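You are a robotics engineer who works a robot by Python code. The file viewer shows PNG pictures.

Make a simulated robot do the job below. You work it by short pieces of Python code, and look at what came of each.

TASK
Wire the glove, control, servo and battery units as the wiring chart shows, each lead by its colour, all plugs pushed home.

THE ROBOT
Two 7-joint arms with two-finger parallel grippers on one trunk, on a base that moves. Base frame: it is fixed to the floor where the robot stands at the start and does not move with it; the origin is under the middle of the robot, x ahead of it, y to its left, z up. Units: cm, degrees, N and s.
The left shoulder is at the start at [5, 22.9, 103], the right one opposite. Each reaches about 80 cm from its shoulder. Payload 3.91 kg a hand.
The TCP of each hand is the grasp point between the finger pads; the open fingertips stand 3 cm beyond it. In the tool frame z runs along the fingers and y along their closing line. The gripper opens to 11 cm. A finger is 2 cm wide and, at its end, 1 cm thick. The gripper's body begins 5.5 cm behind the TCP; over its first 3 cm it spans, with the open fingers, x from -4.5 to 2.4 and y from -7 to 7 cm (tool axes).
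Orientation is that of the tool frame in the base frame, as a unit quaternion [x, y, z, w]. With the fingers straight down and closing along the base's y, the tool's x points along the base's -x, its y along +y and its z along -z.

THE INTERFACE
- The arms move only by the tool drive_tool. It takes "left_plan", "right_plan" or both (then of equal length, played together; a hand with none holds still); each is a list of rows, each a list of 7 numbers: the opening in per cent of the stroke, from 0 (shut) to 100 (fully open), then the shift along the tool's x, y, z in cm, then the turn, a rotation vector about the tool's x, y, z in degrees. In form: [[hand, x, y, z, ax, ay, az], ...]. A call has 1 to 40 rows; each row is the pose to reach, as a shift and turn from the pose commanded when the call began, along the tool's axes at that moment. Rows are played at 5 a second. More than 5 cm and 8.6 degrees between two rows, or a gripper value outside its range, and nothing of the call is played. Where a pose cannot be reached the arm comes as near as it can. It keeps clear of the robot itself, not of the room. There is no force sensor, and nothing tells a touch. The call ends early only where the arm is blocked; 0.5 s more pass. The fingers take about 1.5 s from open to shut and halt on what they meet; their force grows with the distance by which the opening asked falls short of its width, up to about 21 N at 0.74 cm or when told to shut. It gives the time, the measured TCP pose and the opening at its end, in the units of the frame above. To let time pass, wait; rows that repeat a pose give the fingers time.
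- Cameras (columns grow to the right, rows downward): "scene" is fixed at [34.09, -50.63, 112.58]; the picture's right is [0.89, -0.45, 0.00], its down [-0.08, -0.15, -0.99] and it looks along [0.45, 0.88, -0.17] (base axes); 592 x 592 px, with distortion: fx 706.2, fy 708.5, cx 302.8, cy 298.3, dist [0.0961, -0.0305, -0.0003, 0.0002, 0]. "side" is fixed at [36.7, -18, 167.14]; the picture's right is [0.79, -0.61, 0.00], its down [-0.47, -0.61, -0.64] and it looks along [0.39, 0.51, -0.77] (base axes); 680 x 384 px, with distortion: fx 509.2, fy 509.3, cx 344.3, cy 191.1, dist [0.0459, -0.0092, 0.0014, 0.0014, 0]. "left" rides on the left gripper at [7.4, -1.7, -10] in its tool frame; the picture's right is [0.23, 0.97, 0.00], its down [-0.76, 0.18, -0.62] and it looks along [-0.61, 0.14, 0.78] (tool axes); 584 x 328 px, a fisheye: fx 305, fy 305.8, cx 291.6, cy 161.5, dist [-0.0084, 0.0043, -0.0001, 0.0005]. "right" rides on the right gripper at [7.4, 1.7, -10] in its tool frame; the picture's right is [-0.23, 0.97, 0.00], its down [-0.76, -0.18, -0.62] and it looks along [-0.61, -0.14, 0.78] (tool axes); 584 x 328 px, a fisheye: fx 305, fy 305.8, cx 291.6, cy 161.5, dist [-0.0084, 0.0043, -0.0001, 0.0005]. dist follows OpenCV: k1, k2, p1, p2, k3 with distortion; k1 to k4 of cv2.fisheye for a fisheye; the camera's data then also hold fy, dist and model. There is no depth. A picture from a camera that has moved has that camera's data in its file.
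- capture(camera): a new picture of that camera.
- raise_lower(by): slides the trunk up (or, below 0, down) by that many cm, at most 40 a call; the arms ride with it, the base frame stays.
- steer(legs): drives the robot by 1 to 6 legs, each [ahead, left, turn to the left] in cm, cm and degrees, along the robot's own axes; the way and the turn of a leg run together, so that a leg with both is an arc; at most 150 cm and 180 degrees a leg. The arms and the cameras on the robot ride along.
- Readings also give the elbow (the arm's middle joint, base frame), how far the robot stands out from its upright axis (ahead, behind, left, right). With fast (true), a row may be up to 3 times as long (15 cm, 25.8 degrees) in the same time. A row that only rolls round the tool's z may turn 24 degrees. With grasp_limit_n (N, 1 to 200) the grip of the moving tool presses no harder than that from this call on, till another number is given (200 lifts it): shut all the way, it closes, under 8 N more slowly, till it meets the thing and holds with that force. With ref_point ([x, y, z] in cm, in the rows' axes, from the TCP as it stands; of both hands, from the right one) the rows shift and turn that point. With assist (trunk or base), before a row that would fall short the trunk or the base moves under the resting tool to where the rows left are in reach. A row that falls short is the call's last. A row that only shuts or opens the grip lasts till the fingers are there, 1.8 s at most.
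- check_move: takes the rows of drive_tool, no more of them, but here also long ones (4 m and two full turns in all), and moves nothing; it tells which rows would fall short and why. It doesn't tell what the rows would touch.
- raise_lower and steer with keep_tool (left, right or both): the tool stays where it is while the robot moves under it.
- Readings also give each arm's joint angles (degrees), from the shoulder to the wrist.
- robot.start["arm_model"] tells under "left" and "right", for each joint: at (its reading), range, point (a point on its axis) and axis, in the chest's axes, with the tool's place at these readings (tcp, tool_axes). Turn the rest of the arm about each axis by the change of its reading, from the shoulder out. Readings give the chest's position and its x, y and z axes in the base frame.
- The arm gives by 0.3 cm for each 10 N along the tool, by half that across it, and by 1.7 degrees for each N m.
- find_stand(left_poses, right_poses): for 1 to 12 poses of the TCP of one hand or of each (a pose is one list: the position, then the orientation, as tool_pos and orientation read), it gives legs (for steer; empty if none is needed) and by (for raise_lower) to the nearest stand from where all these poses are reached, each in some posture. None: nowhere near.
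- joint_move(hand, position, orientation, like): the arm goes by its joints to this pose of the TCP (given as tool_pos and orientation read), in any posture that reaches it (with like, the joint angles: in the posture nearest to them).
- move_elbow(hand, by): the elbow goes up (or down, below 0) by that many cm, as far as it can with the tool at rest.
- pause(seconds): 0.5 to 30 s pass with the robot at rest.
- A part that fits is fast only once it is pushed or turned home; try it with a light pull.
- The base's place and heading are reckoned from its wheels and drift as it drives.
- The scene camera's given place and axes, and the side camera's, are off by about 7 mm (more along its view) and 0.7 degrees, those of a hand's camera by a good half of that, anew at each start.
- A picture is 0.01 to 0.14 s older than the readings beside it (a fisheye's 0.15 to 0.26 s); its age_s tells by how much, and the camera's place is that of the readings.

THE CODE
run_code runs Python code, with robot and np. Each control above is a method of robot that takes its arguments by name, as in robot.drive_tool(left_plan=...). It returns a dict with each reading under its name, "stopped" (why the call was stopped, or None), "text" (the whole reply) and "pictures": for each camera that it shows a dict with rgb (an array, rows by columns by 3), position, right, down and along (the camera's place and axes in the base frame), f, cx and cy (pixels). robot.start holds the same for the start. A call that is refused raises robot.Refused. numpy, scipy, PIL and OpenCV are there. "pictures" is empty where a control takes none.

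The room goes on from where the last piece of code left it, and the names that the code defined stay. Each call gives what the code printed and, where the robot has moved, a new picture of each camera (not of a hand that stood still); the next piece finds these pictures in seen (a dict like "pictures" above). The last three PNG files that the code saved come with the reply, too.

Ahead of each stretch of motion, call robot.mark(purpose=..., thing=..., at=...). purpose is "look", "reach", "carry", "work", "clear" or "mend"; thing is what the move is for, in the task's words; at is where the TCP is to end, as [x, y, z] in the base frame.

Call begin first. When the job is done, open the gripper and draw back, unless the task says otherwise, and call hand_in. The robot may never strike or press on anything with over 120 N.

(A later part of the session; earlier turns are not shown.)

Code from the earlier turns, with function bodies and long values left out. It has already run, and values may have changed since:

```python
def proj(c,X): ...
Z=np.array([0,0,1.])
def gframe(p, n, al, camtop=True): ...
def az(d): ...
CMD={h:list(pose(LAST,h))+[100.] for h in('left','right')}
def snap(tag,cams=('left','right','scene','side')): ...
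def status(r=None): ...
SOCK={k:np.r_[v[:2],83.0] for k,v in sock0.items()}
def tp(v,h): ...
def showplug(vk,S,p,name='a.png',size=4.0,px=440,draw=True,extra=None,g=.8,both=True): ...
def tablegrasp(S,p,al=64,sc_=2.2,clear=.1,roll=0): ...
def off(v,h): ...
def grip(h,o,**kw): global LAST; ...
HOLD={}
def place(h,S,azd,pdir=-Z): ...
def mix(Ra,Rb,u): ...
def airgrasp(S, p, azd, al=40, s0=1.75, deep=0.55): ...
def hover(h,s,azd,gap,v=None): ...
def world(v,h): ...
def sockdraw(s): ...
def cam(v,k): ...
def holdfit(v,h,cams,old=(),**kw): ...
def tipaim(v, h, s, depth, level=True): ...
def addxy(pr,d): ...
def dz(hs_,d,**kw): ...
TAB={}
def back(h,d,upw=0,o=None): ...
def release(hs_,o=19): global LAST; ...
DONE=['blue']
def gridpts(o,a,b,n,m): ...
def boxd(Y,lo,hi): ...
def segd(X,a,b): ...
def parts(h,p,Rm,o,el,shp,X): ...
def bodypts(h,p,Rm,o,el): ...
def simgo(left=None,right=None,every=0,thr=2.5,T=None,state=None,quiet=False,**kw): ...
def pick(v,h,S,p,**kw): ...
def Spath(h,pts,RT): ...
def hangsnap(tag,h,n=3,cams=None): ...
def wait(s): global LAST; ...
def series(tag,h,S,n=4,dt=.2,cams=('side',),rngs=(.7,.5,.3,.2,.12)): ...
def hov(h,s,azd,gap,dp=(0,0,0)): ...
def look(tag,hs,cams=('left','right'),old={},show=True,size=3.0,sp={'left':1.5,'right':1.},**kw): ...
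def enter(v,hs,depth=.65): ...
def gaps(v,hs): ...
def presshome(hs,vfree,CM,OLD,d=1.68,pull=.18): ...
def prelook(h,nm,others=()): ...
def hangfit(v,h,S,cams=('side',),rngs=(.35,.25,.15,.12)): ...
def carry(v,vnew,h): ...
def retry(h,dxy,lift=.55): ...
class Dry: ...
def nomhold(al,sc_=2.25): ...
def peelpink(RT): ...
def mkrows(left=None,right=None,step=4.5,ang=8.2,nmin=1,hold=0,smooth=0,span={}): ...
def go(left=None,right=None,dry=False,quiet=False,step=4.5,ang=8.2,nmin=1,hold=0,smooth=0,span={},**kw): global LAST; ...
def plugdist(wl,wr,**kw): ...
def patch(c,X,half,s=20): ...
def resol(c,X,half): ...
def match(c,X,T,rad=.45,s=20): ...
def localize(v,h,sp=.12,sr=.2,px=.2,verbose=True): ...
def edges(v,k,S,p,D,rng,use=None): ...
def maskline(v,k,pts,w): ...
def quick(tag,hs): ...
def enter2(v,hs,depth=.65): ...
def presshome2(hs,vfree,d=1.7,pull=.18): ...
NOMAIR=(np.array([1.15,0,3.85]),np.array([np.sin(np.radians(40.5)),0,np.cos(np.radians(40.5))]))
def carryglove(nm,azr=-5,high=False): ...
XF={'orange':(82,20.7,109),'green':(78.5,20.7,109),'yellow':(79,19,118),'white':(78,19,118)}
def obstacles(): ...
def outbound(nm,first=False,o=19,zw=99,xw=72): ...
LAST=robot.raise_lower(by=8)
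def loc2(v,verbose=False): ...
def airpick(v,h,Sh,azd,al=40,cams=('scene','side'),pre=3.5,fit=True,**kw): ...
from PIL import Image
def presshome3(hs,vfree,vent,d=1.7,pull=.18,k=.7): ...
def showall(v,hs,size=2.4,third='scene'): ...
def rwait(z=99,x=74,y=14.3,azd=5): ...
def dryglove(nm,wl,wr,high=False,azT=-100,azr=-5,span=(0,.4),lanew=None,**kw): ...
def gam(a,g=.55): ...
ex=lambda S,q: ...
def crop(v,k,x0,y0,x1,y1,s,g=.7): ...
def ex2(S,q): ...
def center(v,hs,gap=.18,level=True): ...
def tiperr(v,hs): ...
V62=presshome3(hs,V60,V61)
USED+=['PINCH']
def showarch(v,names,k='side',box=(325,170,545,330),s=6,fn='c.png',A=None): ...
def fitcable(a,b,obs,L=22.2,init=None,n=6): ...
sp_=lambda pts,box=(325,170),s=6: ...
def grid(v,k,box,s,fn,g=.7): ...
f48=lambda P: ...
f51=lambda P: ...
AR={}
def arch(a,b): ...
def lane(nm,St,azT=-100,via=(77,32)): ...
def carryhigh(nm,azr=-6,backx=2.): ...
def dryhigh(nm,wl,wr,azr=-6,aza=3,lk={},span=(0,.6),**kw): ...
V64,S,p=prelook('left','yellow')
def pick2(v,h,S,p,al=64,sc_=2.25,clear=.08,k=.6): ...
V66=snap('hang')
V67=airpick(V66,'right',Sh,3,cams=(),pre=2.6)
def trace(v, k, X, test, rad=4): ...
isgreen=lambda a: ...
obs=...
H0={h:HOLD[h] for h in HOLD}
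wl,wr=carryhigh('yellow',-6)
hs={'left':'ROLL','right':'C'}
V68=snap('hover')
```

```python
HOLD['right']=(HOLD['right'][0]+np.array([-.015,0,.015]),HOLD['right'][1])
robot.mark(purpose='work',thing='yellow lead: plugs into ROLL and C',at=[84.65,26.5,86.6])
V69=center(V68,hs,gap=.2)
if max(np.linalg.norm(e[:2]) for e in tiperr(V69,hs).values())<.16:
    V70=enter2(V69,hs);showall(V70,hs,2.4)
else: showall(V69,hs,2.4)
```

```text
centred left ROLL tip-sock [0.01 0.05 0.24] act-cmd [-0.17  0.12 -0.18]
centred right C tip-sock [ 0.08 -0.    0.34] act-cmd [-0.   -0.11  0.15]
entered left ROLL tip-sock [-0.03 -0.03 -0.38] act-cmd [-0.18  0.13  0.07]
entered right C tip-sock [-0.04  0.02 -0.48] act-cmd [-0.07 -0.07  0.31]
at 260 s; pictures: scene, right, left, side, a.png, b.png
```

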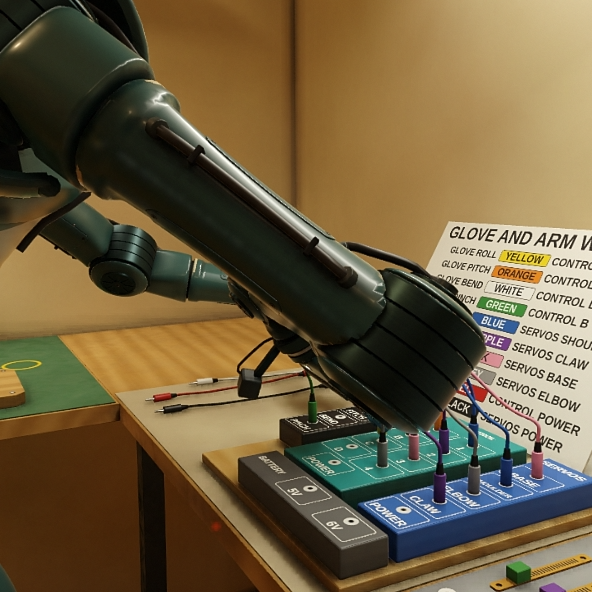

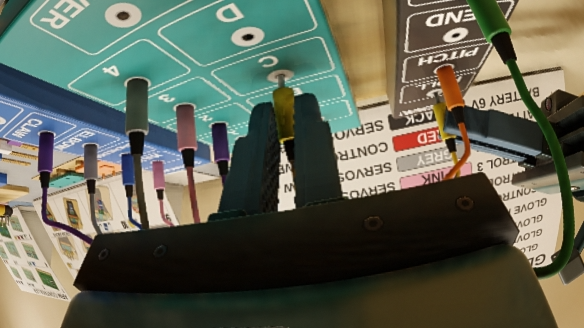

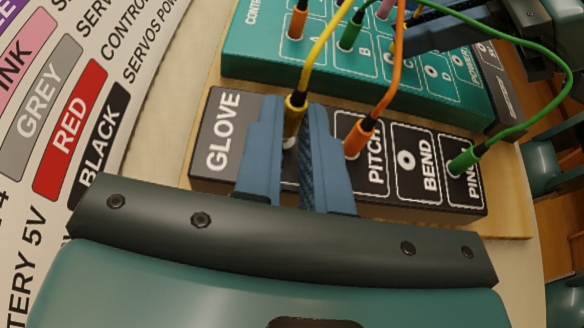

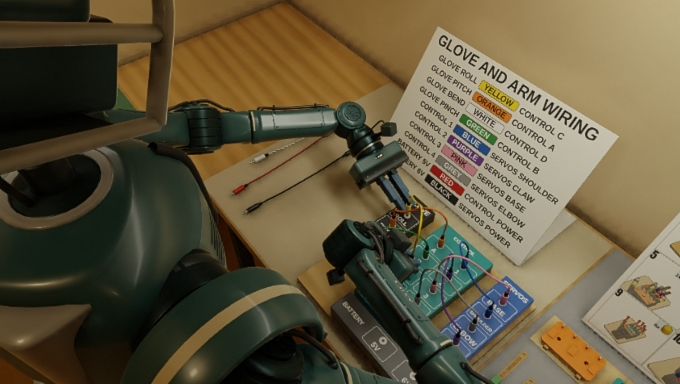

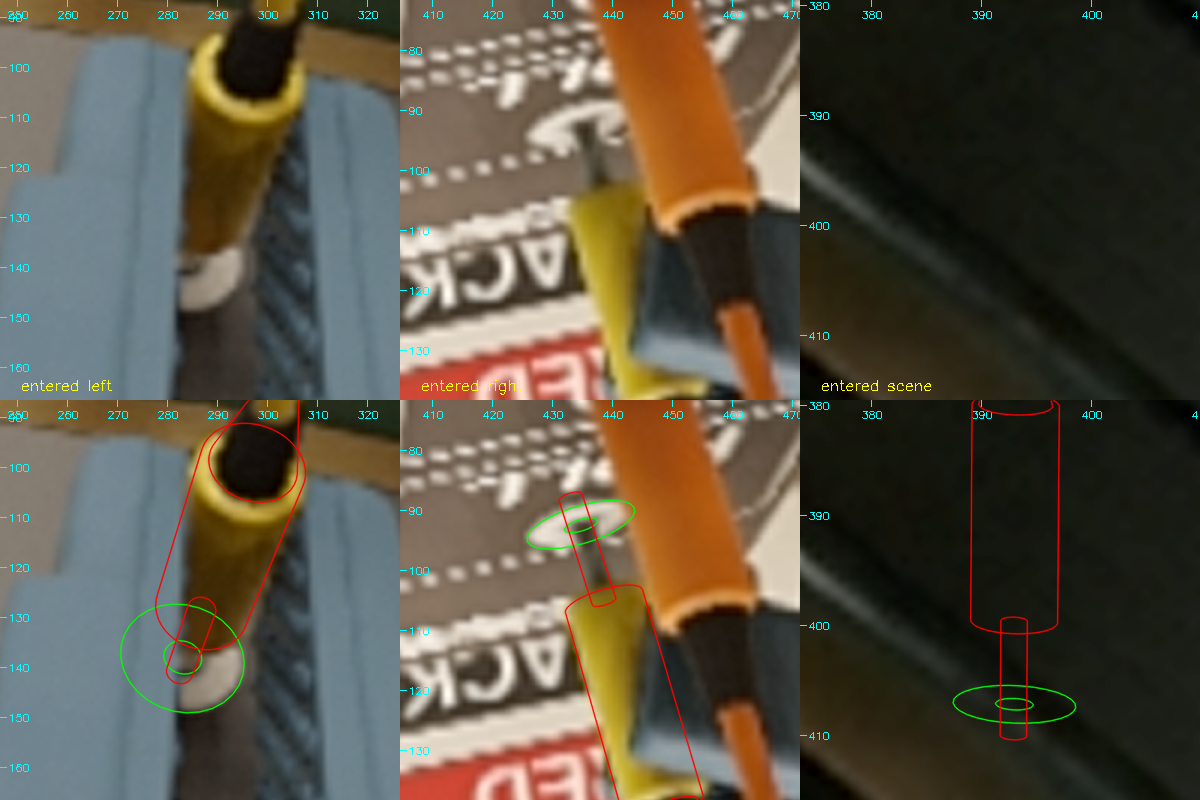

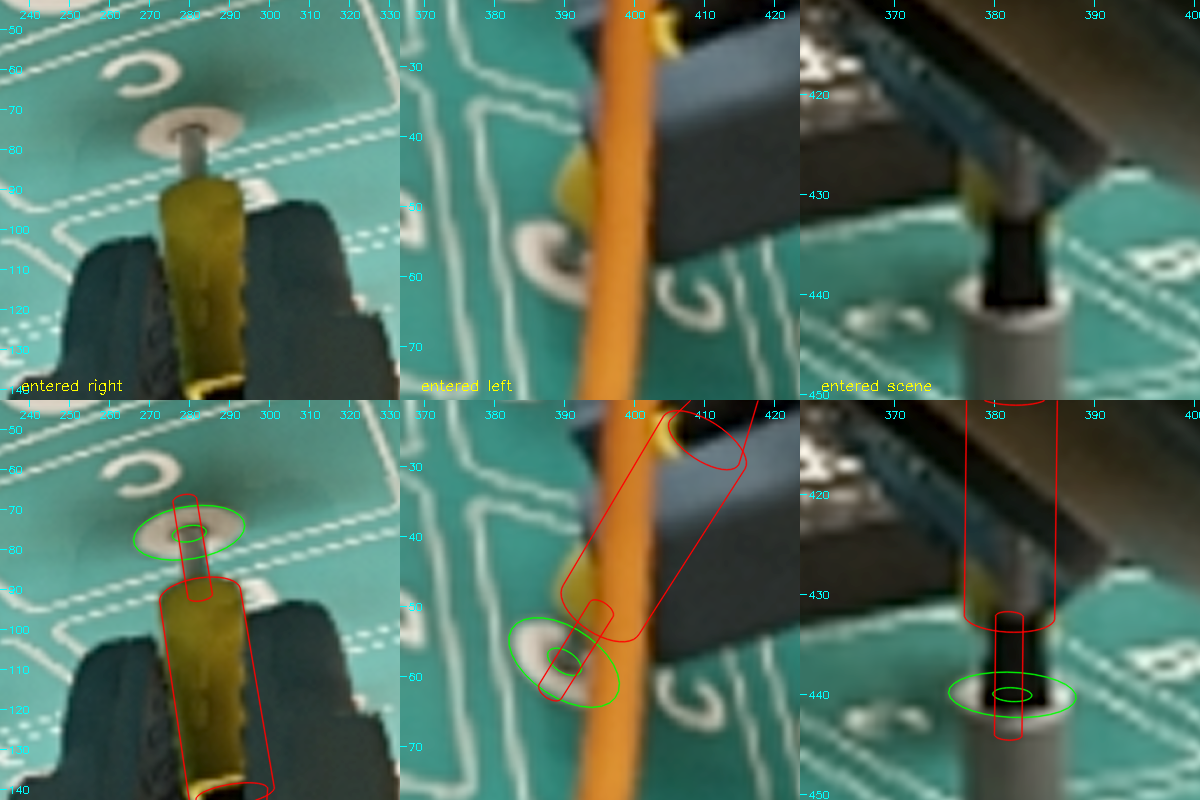

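```python
V71=presshome3(hs,V69,V70)
Image.fromarray(gam(V71['side']['rgb'][150:310,325:545])).resize((1320,960),Image.BICUBIC).save('c.png')
```

```text
home left ROLL tip-sock [-0.01 -0.04 -1.39] act-cmd [-0.2   0.14  0.74]
home right C tip-sock [-0.02  0.04 -1.4 ] act-cmd [-0.16 -0.03  1.07]
gaps {'left': np.float64(0.013636560931445274), 'right': np.float64(0.004227368763082495)} lag {'left': np.float64(0.9113909285836854), 'right': np.float64(0.9201340931063555)}
pull left ROLL tip-sock [-0.01 -0.02 -1.38] act-cmd [-0.19  0.08 -0.3 ]
pull right C tip-sock [-0.03  0.04 -1.39] act-cmd [-0.06 -0.03  0.  ]
after pull {'left': np.float64(0.016210007547414307), 'right': np.float64(0.007751687989085099)} lag {'left': np.float64(-0.12708902766040353), 'right': np.float64(-0.14290837848393778)}
at 263 s; pictures: scene, right, left, side, a.png, b.png, c.png
```

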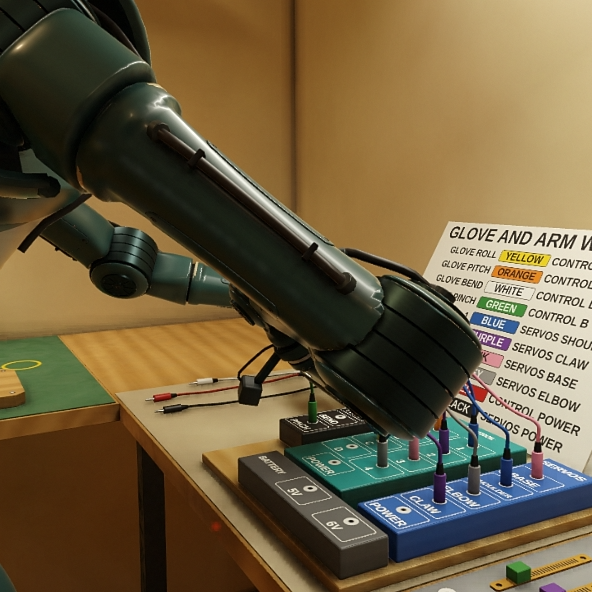

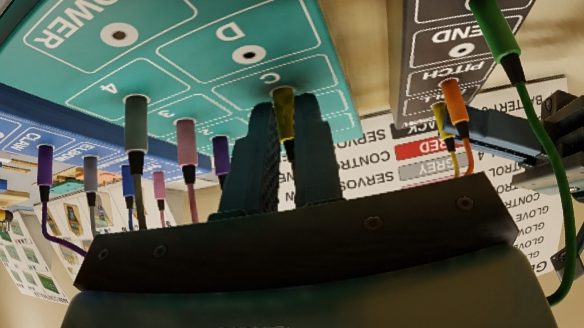

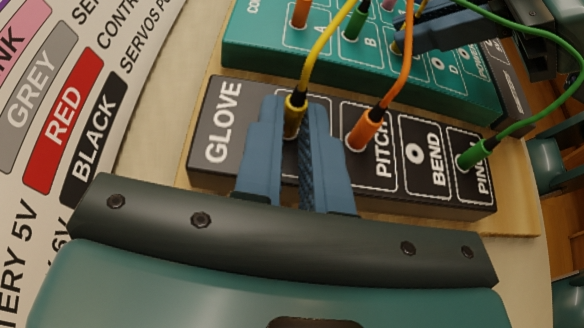

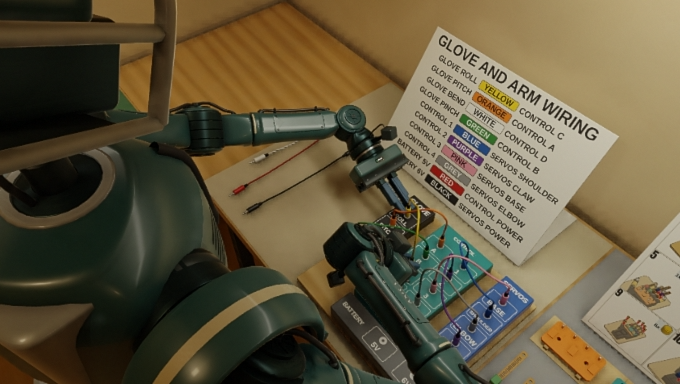

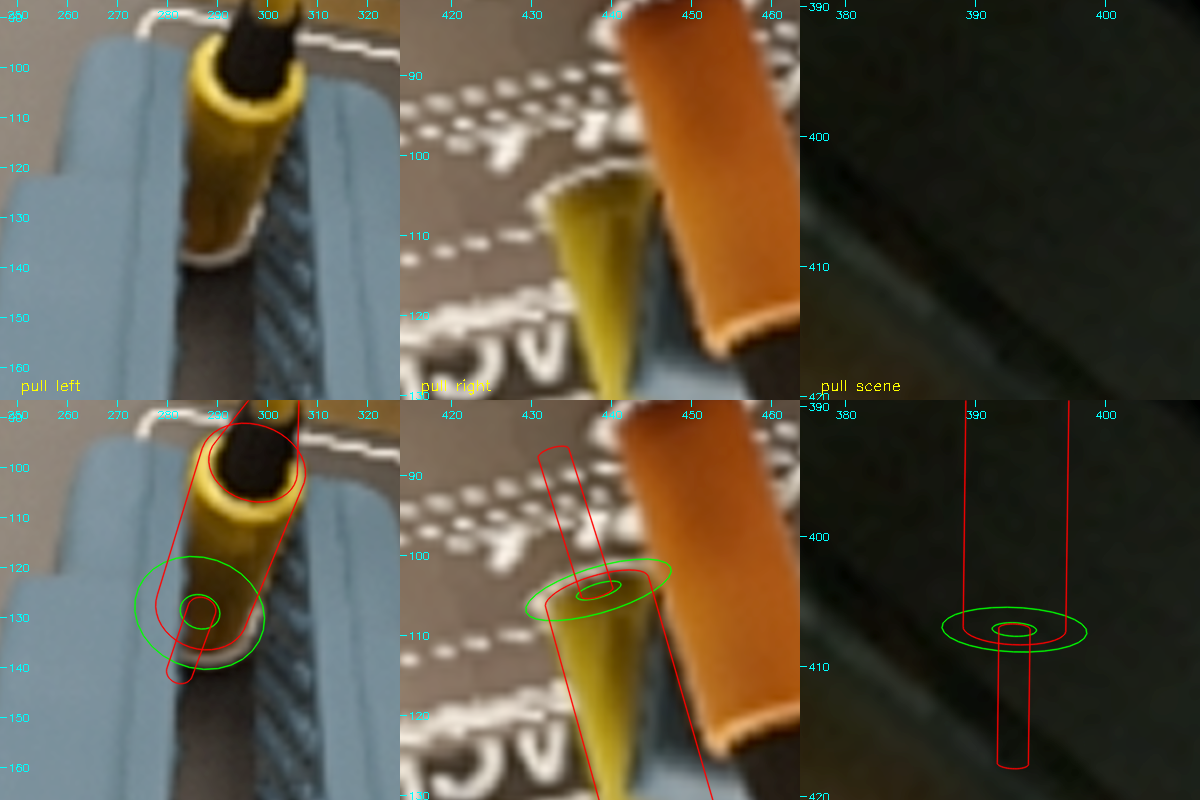

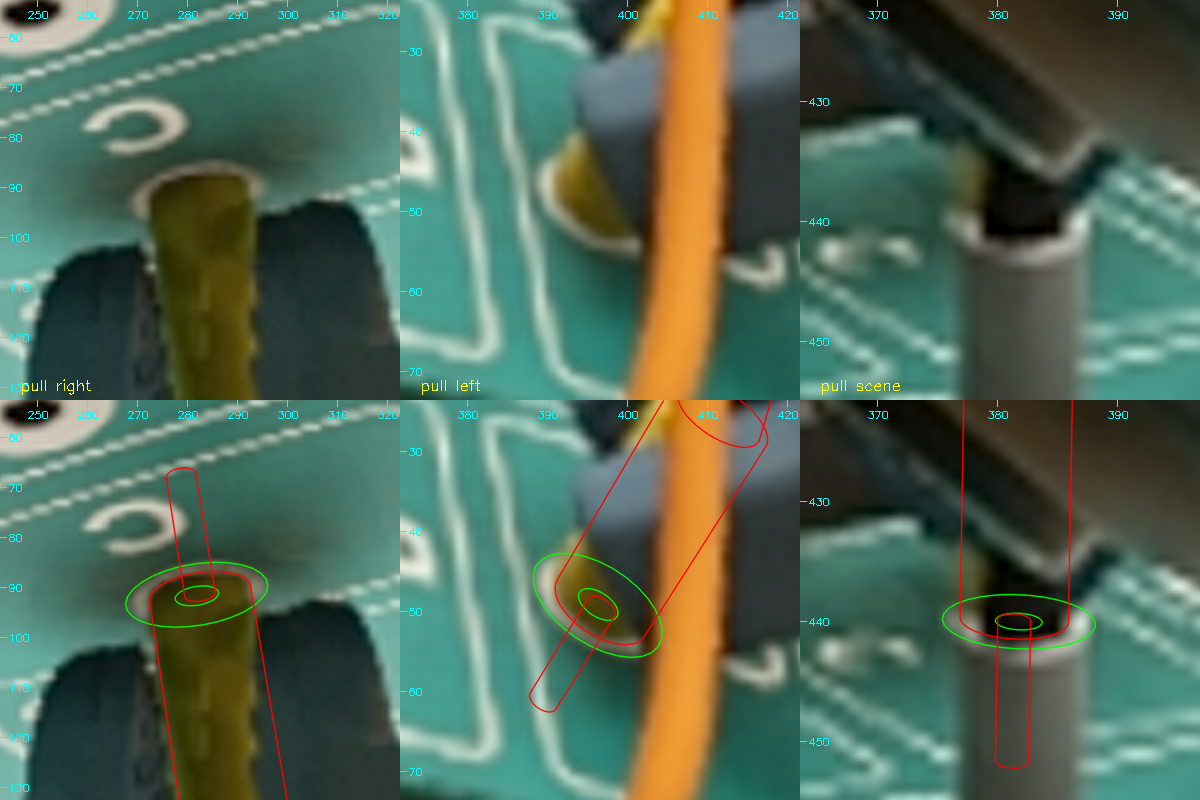

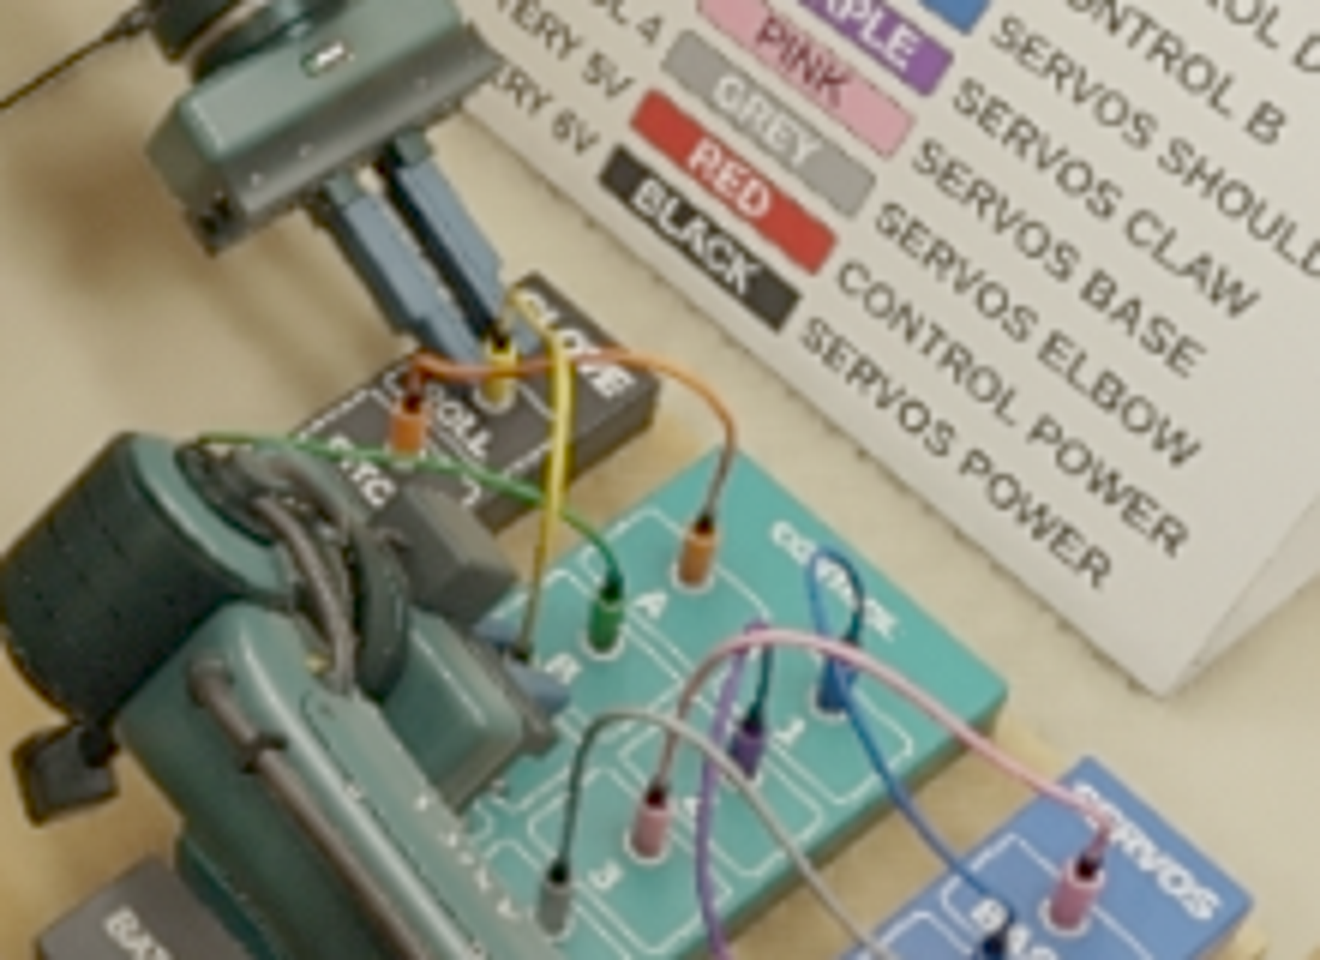

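```python
USED+=['ROLL','C'];DONE.append('yellow')
wl=[back('left',2.3,.3,19),(np.array([83.5,33,93.]),None,19)]
wr=[(CMD['right'][0]+np.array([-2.3,.15,.15]),None,19),(np.array([70.8,13.6,88.4]),gframe(-Z,az(3),40,False),19)]
with Dry() as d:
    CMD['left'][2]=19;CMD['right'][2]=19;d.go(wl,wr,step=2.)
robot.mark(purpose='clear',thing='yellow lead',at=[83.5,33,93])
release(['left','right']);go(wl,wr,step=2.,hold=1)
V72=snap('clear');loc2(V72,True)
showarch(V72,['green','orange'],box=(325,150,545,310),A=AR)
grid(V72,'left',(140,0,584,200),3,'b.png')
```

```text
left 6 rows; margins [115.  32.  93.  44.  52.  44.  74.] maxerr 0.00 end [ 50.  22. -52.  63. 112. -71.  98.] [ 55.  59. 103.] 
     near: {'finger/units': (0.7, 0.0), 'finger/orange': (1.6, 0.0), 'finger/yellow': (0.4, 0.5)}
right 6 rows; margins [106.  60.  66.  13. 156.  19.  81.] maxerr 0.00 end [ 41.  44. -81. 131.   6. -90.  87.] [ 58. -17. 103.] 
     near: {'finger/units': (0.5, 0.0), 'palm/grey': (0.6, 0.0), 'finger/green': (1.9, 0.0), 'palm/green': (-0.8, 0.0), 'finger/yellow': (0.5, 0.5)}
     hand-hand (8.1, 0.0)
left tcp [83.5  32.8  92.99] err [ 0.   -0.2  -0.01] rot [ 0.05  0.17 -0.27] open 2.06 q [ 50  23 -53  63 114 -70  98] elb [ 55.  60. 103.]
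right tcp [70.73 13.62 88.24] err [-0.07  0.02 -0.16] rot [ 0.17  0.13 -0.13] open 2.09 q [ 41  44 -82 131   6 -90  88] elb [ 58. -17. 103.]
t 266.3 chest [31.48, 22.64, 120.94] stopped None
left loc n 2 + 21 d [ 0.07  0.05 -0.24 -0.01 -0.03  0.03] med 0.04 act-cmd [ 0.04 -0.   -0.24] [ 0.08  0.09 -0.24]
right loc n 4 + 14 d [-0.02  0.01  0.06  0.09  0.01  0.  ] med 0.05 act-cmd [-0.09  0.03 -0.1 ] [ 0.26  0.11 -0.07]
at 266 s; pictures: scene, right, left, side, c.png, b.png
```

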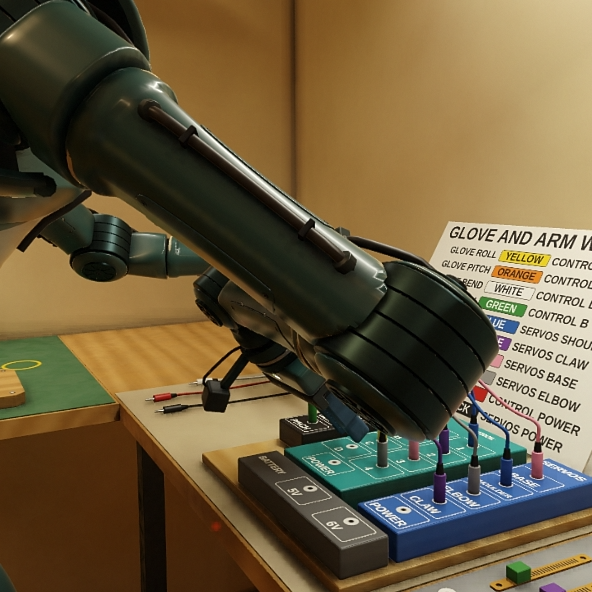

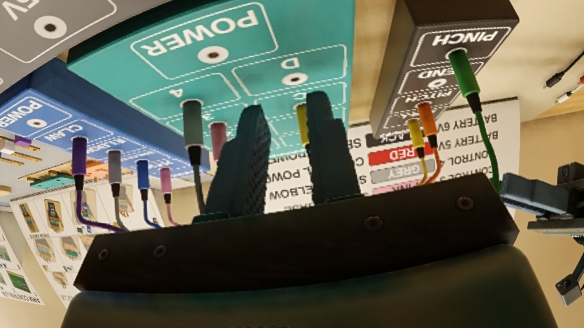

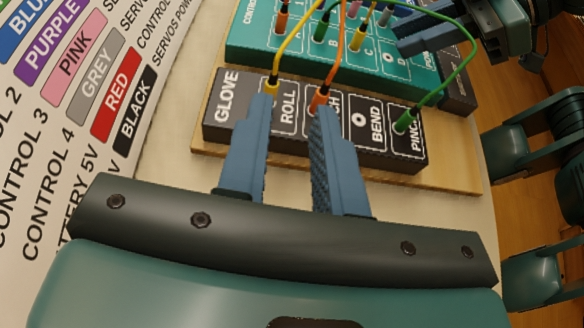

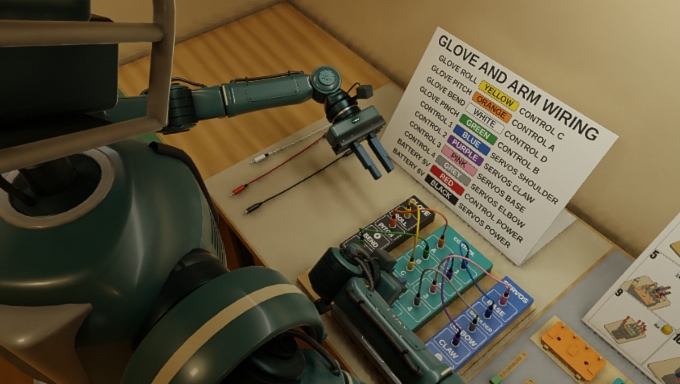

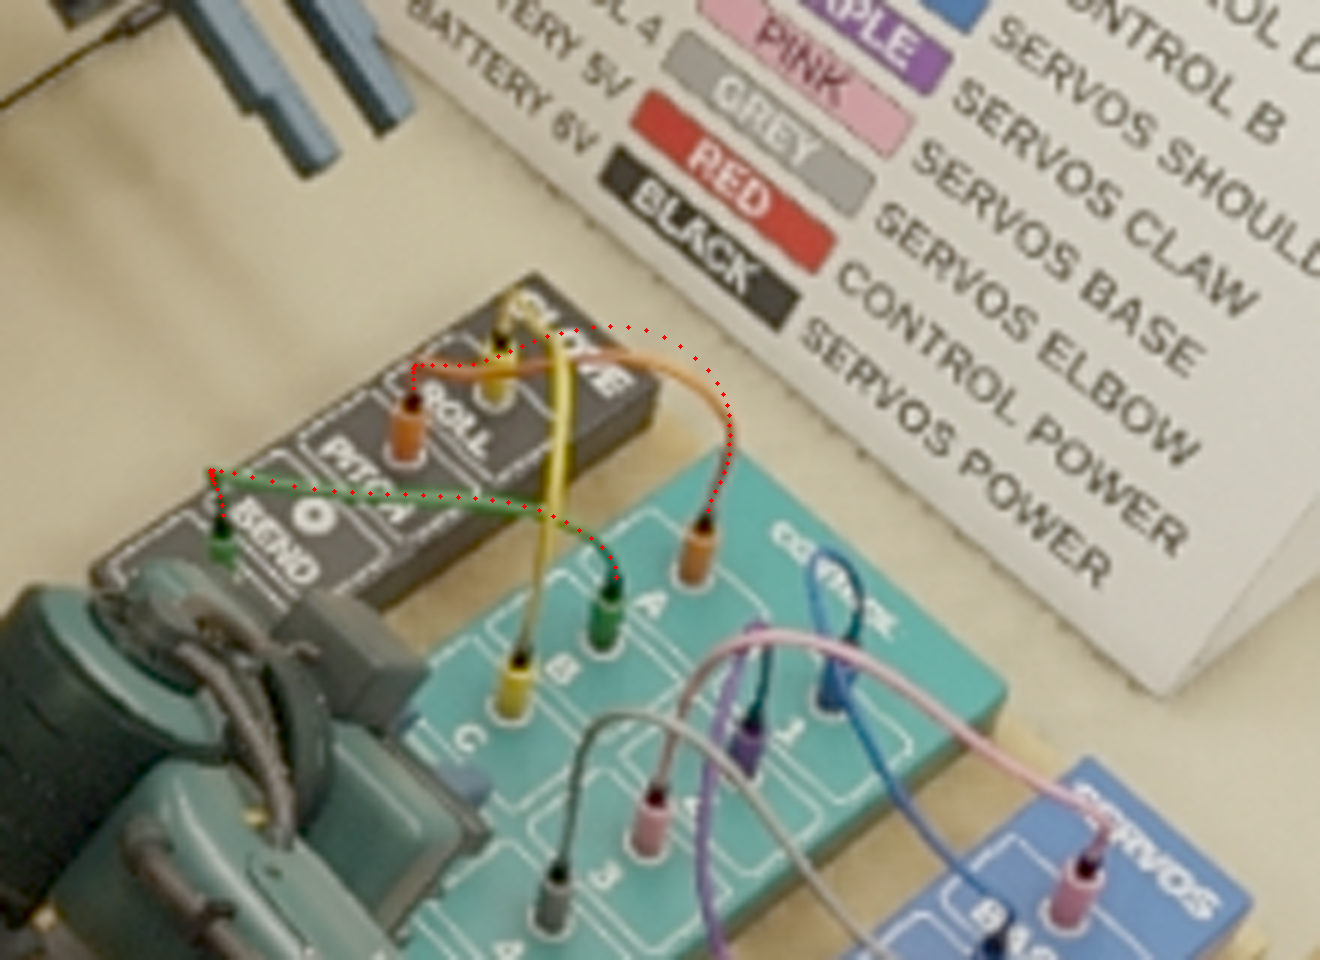

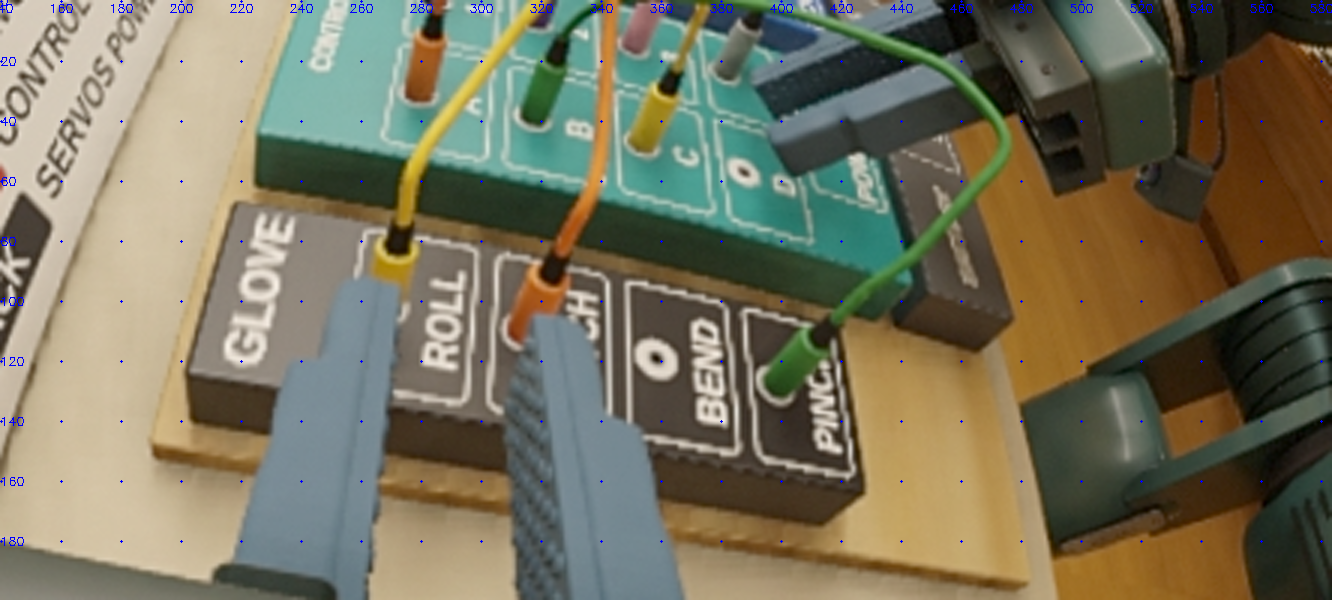

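```python
AR['yellow']=fitcable('C','ROLL',[(cam(V72,'side'),sp_([(535,600),(548,530),(560,450),(563,380),(550,330),(520,295)],(325,150))),(cam(V72,'left'),sp_([(405,200),(420,150),(470,85),(530,15),(690,35)],(140,0),3))],n=6)
def lanew(St,azT=-100,via=(78,33)):
    S=TAB['white'][0];y=S[1];x=S[0];pT,RT=place('left',St,azT)
    return Spath('left',[((x-1,y,85),.0),((x-6,y,93.5),.15),((x-15,y+.3,98.5),.5),((x-18.5,y+1,101.5),.7),((x-18.5,y,107),.85),((via[0],via[1],St[2]-.5),.97),(St,1)],RT)
XF['white']=(79.2,17.,117.)
pg,Rg=tablegrasp(*TAB['white'],al=64,sc_=2.25);RL0=CMD['left'][1];y=pg[1];print(TAB['white'],pg)
wl=[(np.array([82,44,97.]),mix(RL0,Rg,.15),19),(np.array([pg[0]-8,y-1,96.]),mix(RL0,Rg,.65),19),(pg+np.array([-1,0,2.6]),Rg,19)]
wr=[(np.array([70.9,13.4,95.]),gframe(-Z,az(4),40,False),19),(np.array([71.8,14,101.]),gframe(-Z,az(4),38,False),36)]
def carrywhite(azr=3):
    pl,Rl=hov('left','BEND',-90,.4);pr,Rr=hov('right','D',azr,.4)
    return [(pl+np.array([1,-1.5,21]),Rl,0),(pl+np.array([0,.8,10]),Rl,0),(pl+2.5*Z,Rl,0),(pl,Rl,0)],[(pr+np.array([.9,-.2,9.5]),Rr,0),(pr+np.array([0,-.3,5]),Rr,0),(pr+np.array([0,0,1.]),Rr,0),(pr,Rr,0)]
with Dry() as d:
    print('-- out');d.go(wl,wr,step=4.2,span={'right':(0,.6)})
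    d.go([(pg,Rg,0)],step=1.5);HOLD['left']=nomhold(64)
    print('-- lift');d.go(lanew(XF['white']),smooth=4.35,step=4.2,every=4)
    Sh=np.array(XF['white'])+np.array([-1.8,-2.6,-18.3]);pa,Ra=airgrasp(Sh,-Z,3)
    print('-- air');d.go(right=[(pa-2.6*az(3)+.1*Z,Ra,36),(pa,Ra,27)],step=2.2);HOLD['right']=NOMAIR;CMD['right'][2]=0
    print('-- carry');a,b=carrywhite();plugdist(a,b,step=3.2);d.go(a,b,step=3.2)
```

```text
cost 6.1 len 22.0
[[76.8, 14.5, 87.6], [77.1, 14.5, 89.8], [77.6, 14.8, 92.0], [78.4, 15.6, 93.9], [79.7, 16.9, 95.1], [80.9, 18.8, 95.3], [81.9, 20.6, 94.5], [82.9, 22.0, 93.0], [84.0, 22.9, 91.2], [84.6, 23.6, 89.2]]
(array([98.56, 58.22, 80.49]), array([ 1.  , -0.03, -0.  ])) [95.89 58.29 83.2 ]
-- out
left 22 rows; margins [99. 46. 75. 45. 51. 23. 74.] maxerr 0.00 end [ 64.  27. -72.  47.  65. -53.  11.] [ 57.  62. 109.] 
     near: {}
right 22 rows; margins [107.  64.  65.   4. 133.   9.  85.] maxerr 0.00 end [  55.   41.  -68.  140.   31. -106.   82.] [ 62. -16. 107.] 
     near: {'finger/units': (1.5, 0.0), 'finger/grey': (2.4, 4.0)}
     hand-hand (16.4, 0.0)
left 2 rows; margins [106.  45.  75.  34.  97.  62. 161.] maxerr 0.00 end [ 64.  22. -71.  36.  67. -49.   4.] [ 59.  59. 109.] 
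     near: {'finger/table': (0.4, 2.0)}
     hand-hand (31.5, 2.0)
-- lift
left 34 rows; margins [92. 36. 75. 34. 37. -0. 41.] maxerr 0.00 end [ 78.  13. -57.  76. 118. -72. 131.] [ 63.  55. 116.] 
     near: {'finger/table': (0.4, 0.0)}
    [96. 58. 83.] [ 64.  22. -71.  36.  67. -49.   4.] [ 59.  59. 109.]
    [94. 58. 90.] [ 67.  31. -71.  55.  66. -60.  15.] [ 57.  64. 111.]
    [88. 59. 98.] [ 73.  38. -66.  62.  79. -84.  30.] [ 56.  67. 114.]
    [ 84.  59. 101.] [ 74.  40. -61.  60.  92. -98.  42.] [ 55.  68. 115.]
    [ 81.  60. 104.] [  74.   42.  -57.   53.  105. -108.   56.] [ 54.  69. 115.]
    [ 80.  59. 110.] [  76.   40.  -53.   46.  117. -115.   76.] [ 55.  68. 116.]
    [ 79.  49. 116.] [  75.   40.  -49.   68.  126. -103.  103.] [ 55.  68. 116.]
    [ 79.  33. 119.] [ 75.  29. -52.  81. 125. -84. 123.] [ 58.  63. 115.]
    [ 79.  21. 120.] [ 78.  15. -57.  77. 119. -74. 130.] [ 62.  57. 116.]
     hand-hand (10.3, 33.0)
-- air
right 3 rows; margins [112.  64.  79.   4. 132.   8.  90.] maxerr 0.00 end [  58.   41.  -66.  134.   32. -103.   78.] [ 63. -15. 108.] 
     near: {}
     hand-hand (6.6, 3.0)
-- carry
plug distance [18.6, 17.9, 16.7, 15.8, 14.9, 14.2, 13.6, 13.1, 12.4, 11.3, 10.4, 10.1, 10.1]
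left 12 rows; margins [92. 36. 84. 50. 46. 43. 39.] maxerr 0.00 end [ 43.  26. -63.  79. 111. -54. 103.] [ 52.  60. 101.] 
     near: {'finger/orange': (2.0, 10.5), 'finger/green': (2.0, 12.0), 'finger/units': (2.3, 12.0)}
right 12 rows; margins [109.  64.  65.   5. 132.  11.  85.] maxerr 0.00 end [ 43.  42. -82. 131.   8. -92.  87.] [ 59. -16. 103.] 
     near: {'palm/green': (2.4, 12.0)}
     hand-hand (6.5, 1.0)
at 266 s; pictures: none, as the robot has not moved
```

```python
def lanew(St,azT=-100,u=(.65,.78,.92,.98),dy=(-3,-14)):
    S=TAB['white'][0];y=S[1];x=S[0];pT,RT=place('left',St,azT)
    return Spath('left',[((x-1,y,85),.0),((x-6,y,93.5),.15),((x-15,y+.3,98.5),.45),((x-19,y+.5,101.8),u[0]),((x-19.5,y+dy[0],106.5),u[1]),((78.5,y+dy[1],113),u[2]),((78.5,31,St[2]-.3),u[3]),(St,1)],RT)
for u in ((.65,.78,.92,.98),(.55,.65,.8,.93)):
  with Dry() as d:
    import io,contextlib
    with contextlib.redirect_stdout(io.StringIO()):
        d.go(wl,wr,step=4.2,span={'right':(0,.6)});d.go([(pg,Rg,0)],step=1.5);HOLD['left']=nomhold(64)
    d.go(lanew(XF['white'],u=u),smooth=4.35,step=4.)
```

```text
left 30 rows; margins [91. 36. 75. 34. 37.  5. 42.] maxerr 0.00 end [ 79.  13. -58.  76. 120. -72. 130.] [ 63.  56. 116.] 
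     near: {'finger/table': (0.4, 0.0)}
     hand-hand (10.3, 29.0)
left 27 rows; margins [92. 36. 75. 34. 40.  7. 41.] maxerr 0.00 end [ 78.  13. -58.  76. 119. -72. 131.] [ 63.  55. 116.] 
     near: {'finger/table': (0.4, 0.0)}
     hand-hand (10.3, 26.0)
at 266 s; pictures: none, as the robot has not moved
```

```python
robot.mark(purpose='reach',thing='white lead',at=[float(x) for x in pg])
go(wl,wr,step=4.2,span={'right':(0,.6)},hold=1)
V73,S,p=prelook('left','white')
```

```text
left tcp [94.85 58.46 85.47] err [-0.04  0.17 -0.33] rot [-0.14  0.24 -0.4 ] open 2.06 q [ 64  27 -71  46  65 -53  10] elb [ 57.  62. 109.]
right tcp [ 71.79  13.9  101.05] err [-0.01 -0.1   0.05] rot [ 0.29 -0.2   0.1 ] open 3.97 q [  55   42  -67  140   31 -106   82] elb [ 62. -16. 107.]
t 271.1 chest [31.49, 22.64, 120.88] stopped None
left no landmarks
right loc n 0 + 14 d [-0.05  0.03 -0.    0.05  0.01 -0.06] med 0.04 act-cmd [-0.07 -0.03  0.09] [ 0.24 -0.12 -0.01]
S [98.54 58.25 80.48] p [1.0, -0.029, 0.0] sd [0.03 0.01 0.02 0.39 0.16] n [48] med 0.35 {}
moved [-0.02  0.03 -0.01]
at 271 s; pictures: scene, right, left, side, a.png
```

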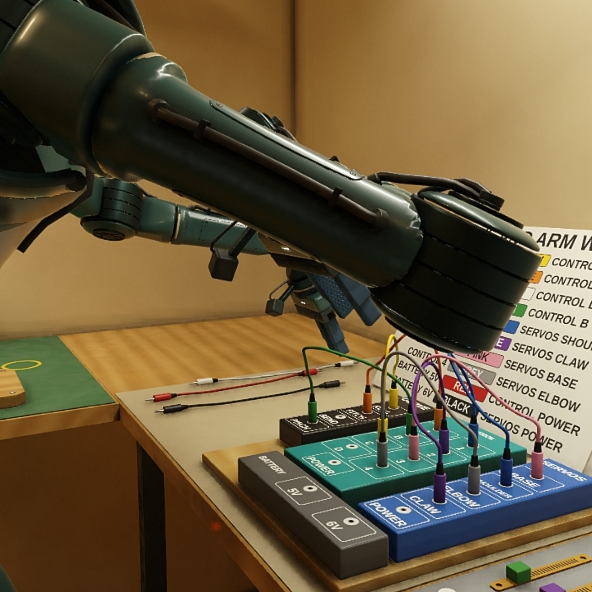

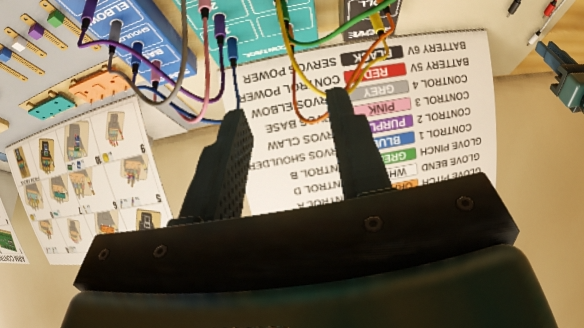

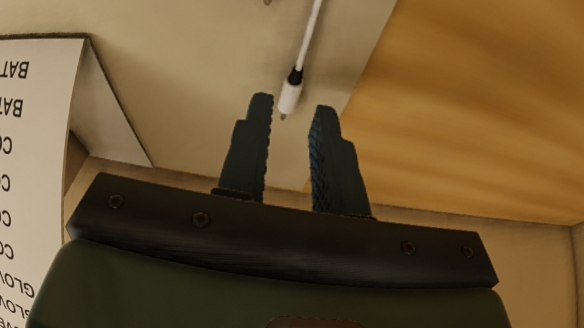

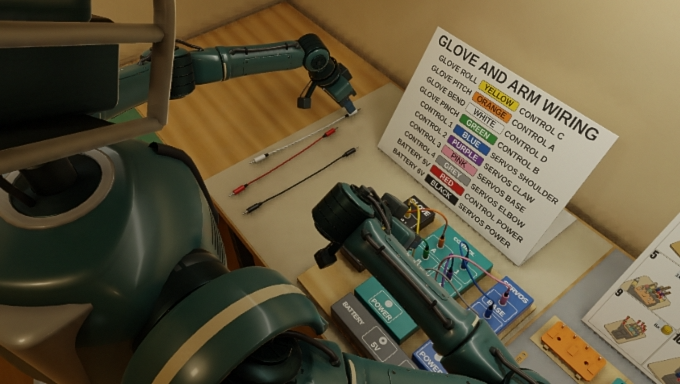

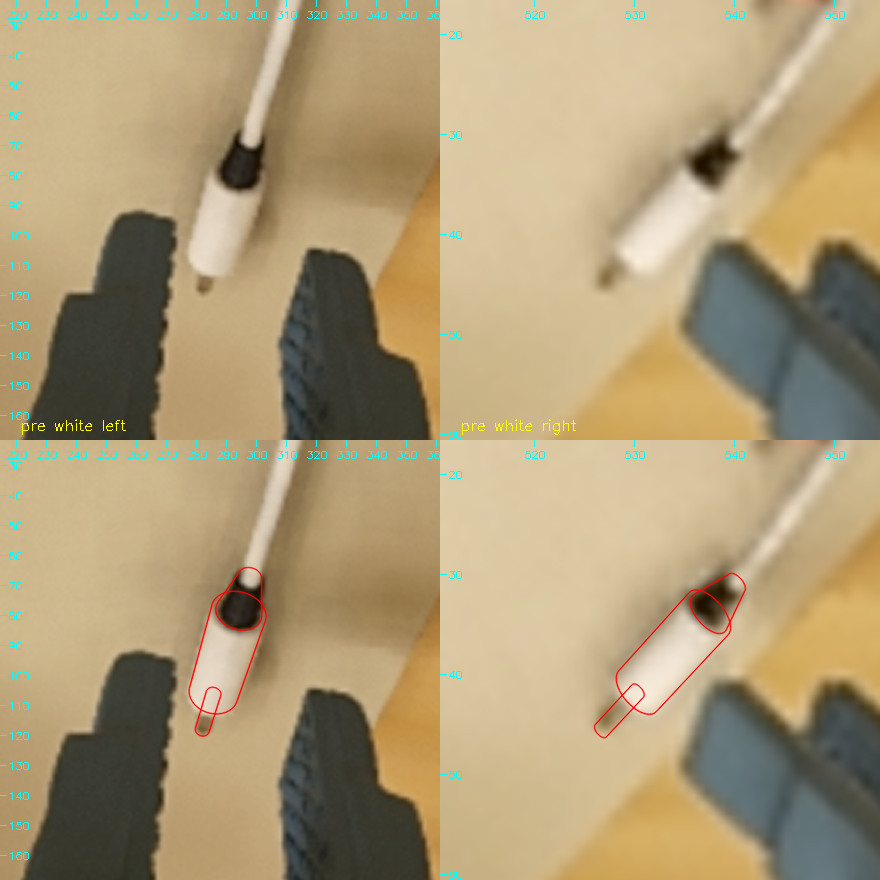

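```python
def pick2(v,h,S,p,al=64,sc_=2.25,clear=.08,k=.6,kz=.5):
    pg,Rg=tablegrasp(S,p,al=al,sc_=sc_,clear=clear);dp,dR=off(v,h);c_=np.r_[k*dp[:2],kz*dp[2]]
    go(**{h:[(pg-c_+np.array([-.15,0,1.]),dR.T@Rg,None),(pg-c_,dR.T@Rg,None)]},step=1.3,quiet=True)
    w=snap('down',(h,));localize(w,h,verbose=False) ;t,Rm=tp(w,h);e=t-pg;print('down err',e)
    if e[2]>.1: go(**{h:[(CMD[h][0]-e[2]*Z,None,None)]},quiet=True)
    grip(h,0)
    w=snap('grip',(h,));localize(w,h)
    t,Rm=tp(w,h);St=Rm.T@(np.r_[S[:2],80.48]-t);pt=Rm.T@np.r_[p[:2],0];St[1]=0;pt[1]=0;HOLD[h]=(St,pt/np.linalg.norm(pt))
    print('open',LAST[h+'_opening'],'hold',HOLD[h],'corner z %.2f'%(t+Rm@[1,0,3])[2]);S1,p1=world(w,h);showplug([(w,h)],S1,p1,size=4.5);return w
V74=pick2(V73,'left',S,p);status()
wl=lanew(XF['white'],u=(.55,.65,.8,.93));simgo(wl,smooth=4.35,step=3.6)
```

```text
left no landmarks
down err [-0.13  0.03 -0.09]
left no landmarks
open 1.01 hold (array([-1.33,  0.  ,  3.58]), array([-0.9 ,  0.  ,  0.44])) corner z 79.96
left tcp [95.81 58.32 83.05] err [-0.09  0.12 -0.27] rot [-0.16 -0.1  -0.04] open 1.01 q [ 63  22 -70  36  66 -49   5] elb [ 58.  59. 108.]
right tcp [ 71.76  13.89 101.06] err [-0.04 -0.11  0.06] rot [ 0.29 -0.2   0.1 ] open 3.97 q [  55   42  -67  140   31 -106   82] elb [ 62. -16. 107.]
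t 272.6 chest [31.45, 22.62, 120.88] stopped None
left 29 rows; margins [92. 36. 76. 35. 41.  7. 41.] maxerr 0.00 end [ 78.  13. -57.  76. 118. -73. 131.] [ 63.  55. 116.] 
     near: {'finger/table': (0.5, 0.0)}
     hand-hand (10.3, 28.0)
at 273 s; pictures: scene, left, side, a.png
```

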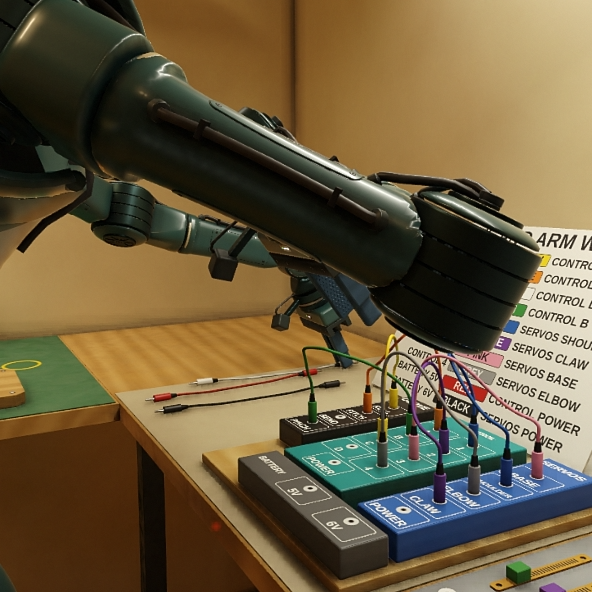

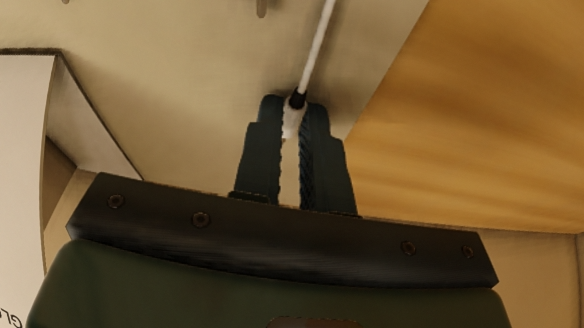

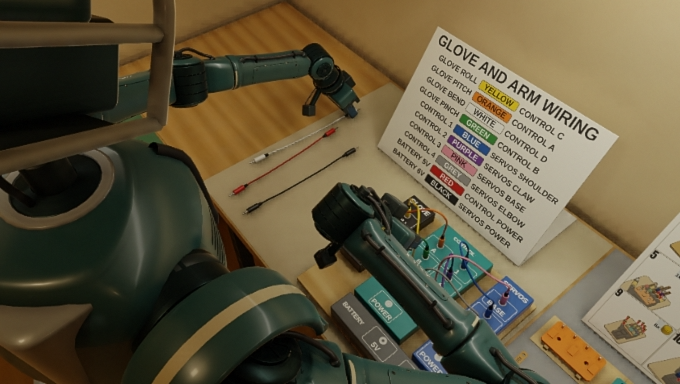

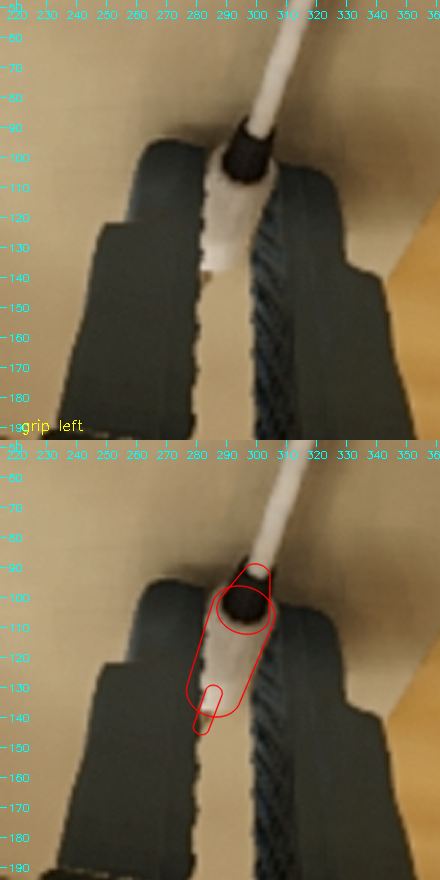

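```python
HOLD['left']=(np.array([-1.23,0,3.6]),HOLD['left'][1])
wl=lanew(XF['white'],u=(.55,.65,.8,.93))
robot.mark(purpose='carry',thing='white lead',at=[float(x) for x in wl[-1][0]])
go(wl,smooth=4.35,step=3.6)
wait(7)
V75=snap('hang');loc2(V75,True)
Sl,pl=world(V75,'left');Sg=Sl+np.array([-1.75,-2.8,-18.05]);print(Sl,Sg)
showplug([(V75,'right'),(V75,'scene'),(V75,'side')],Sg,-Z,size=7)
```

```text
left tcp [ 79.62  19.98 119.64] err [-0.04  0.34 -0.06] rot [-0.27 -0.11 -0.22] open 1.0 q [ 79  13 -58  76 120 -72 130] elb [ 62.  55. 116.]
right tcp [ 71.79  13.9  101.05] err [-0.01 -0.1   0.05] rot [ 0.29 -0.2   0.1 ] open 3.97 q [  55   41  -67  140   31 -106   82] elb [ 62. -16. 107.]
t 278.8 chest [31.52, 22.78, 120.78] stopped None
left loc n 0 + 6 d [-0.06 -0.01  0.   -0.01  0.09 -0.09] med 0.08 act-cmd [-0.08  0.39 -0.1 ] [-0.15 -0.11 -0.39]
right loc n 0 + 14 d [-0.05  0.03 -0.    0.05  0.01 -0.07] med 0.03 act-cmd [-0.07 -0.03  0.09] [ 0.24 -0.12 -0.02]
[ 79.1   17.39 116.91] [77.35 14.59 98.86]
at 286 s; pictures: scene, left, side, a.png
```

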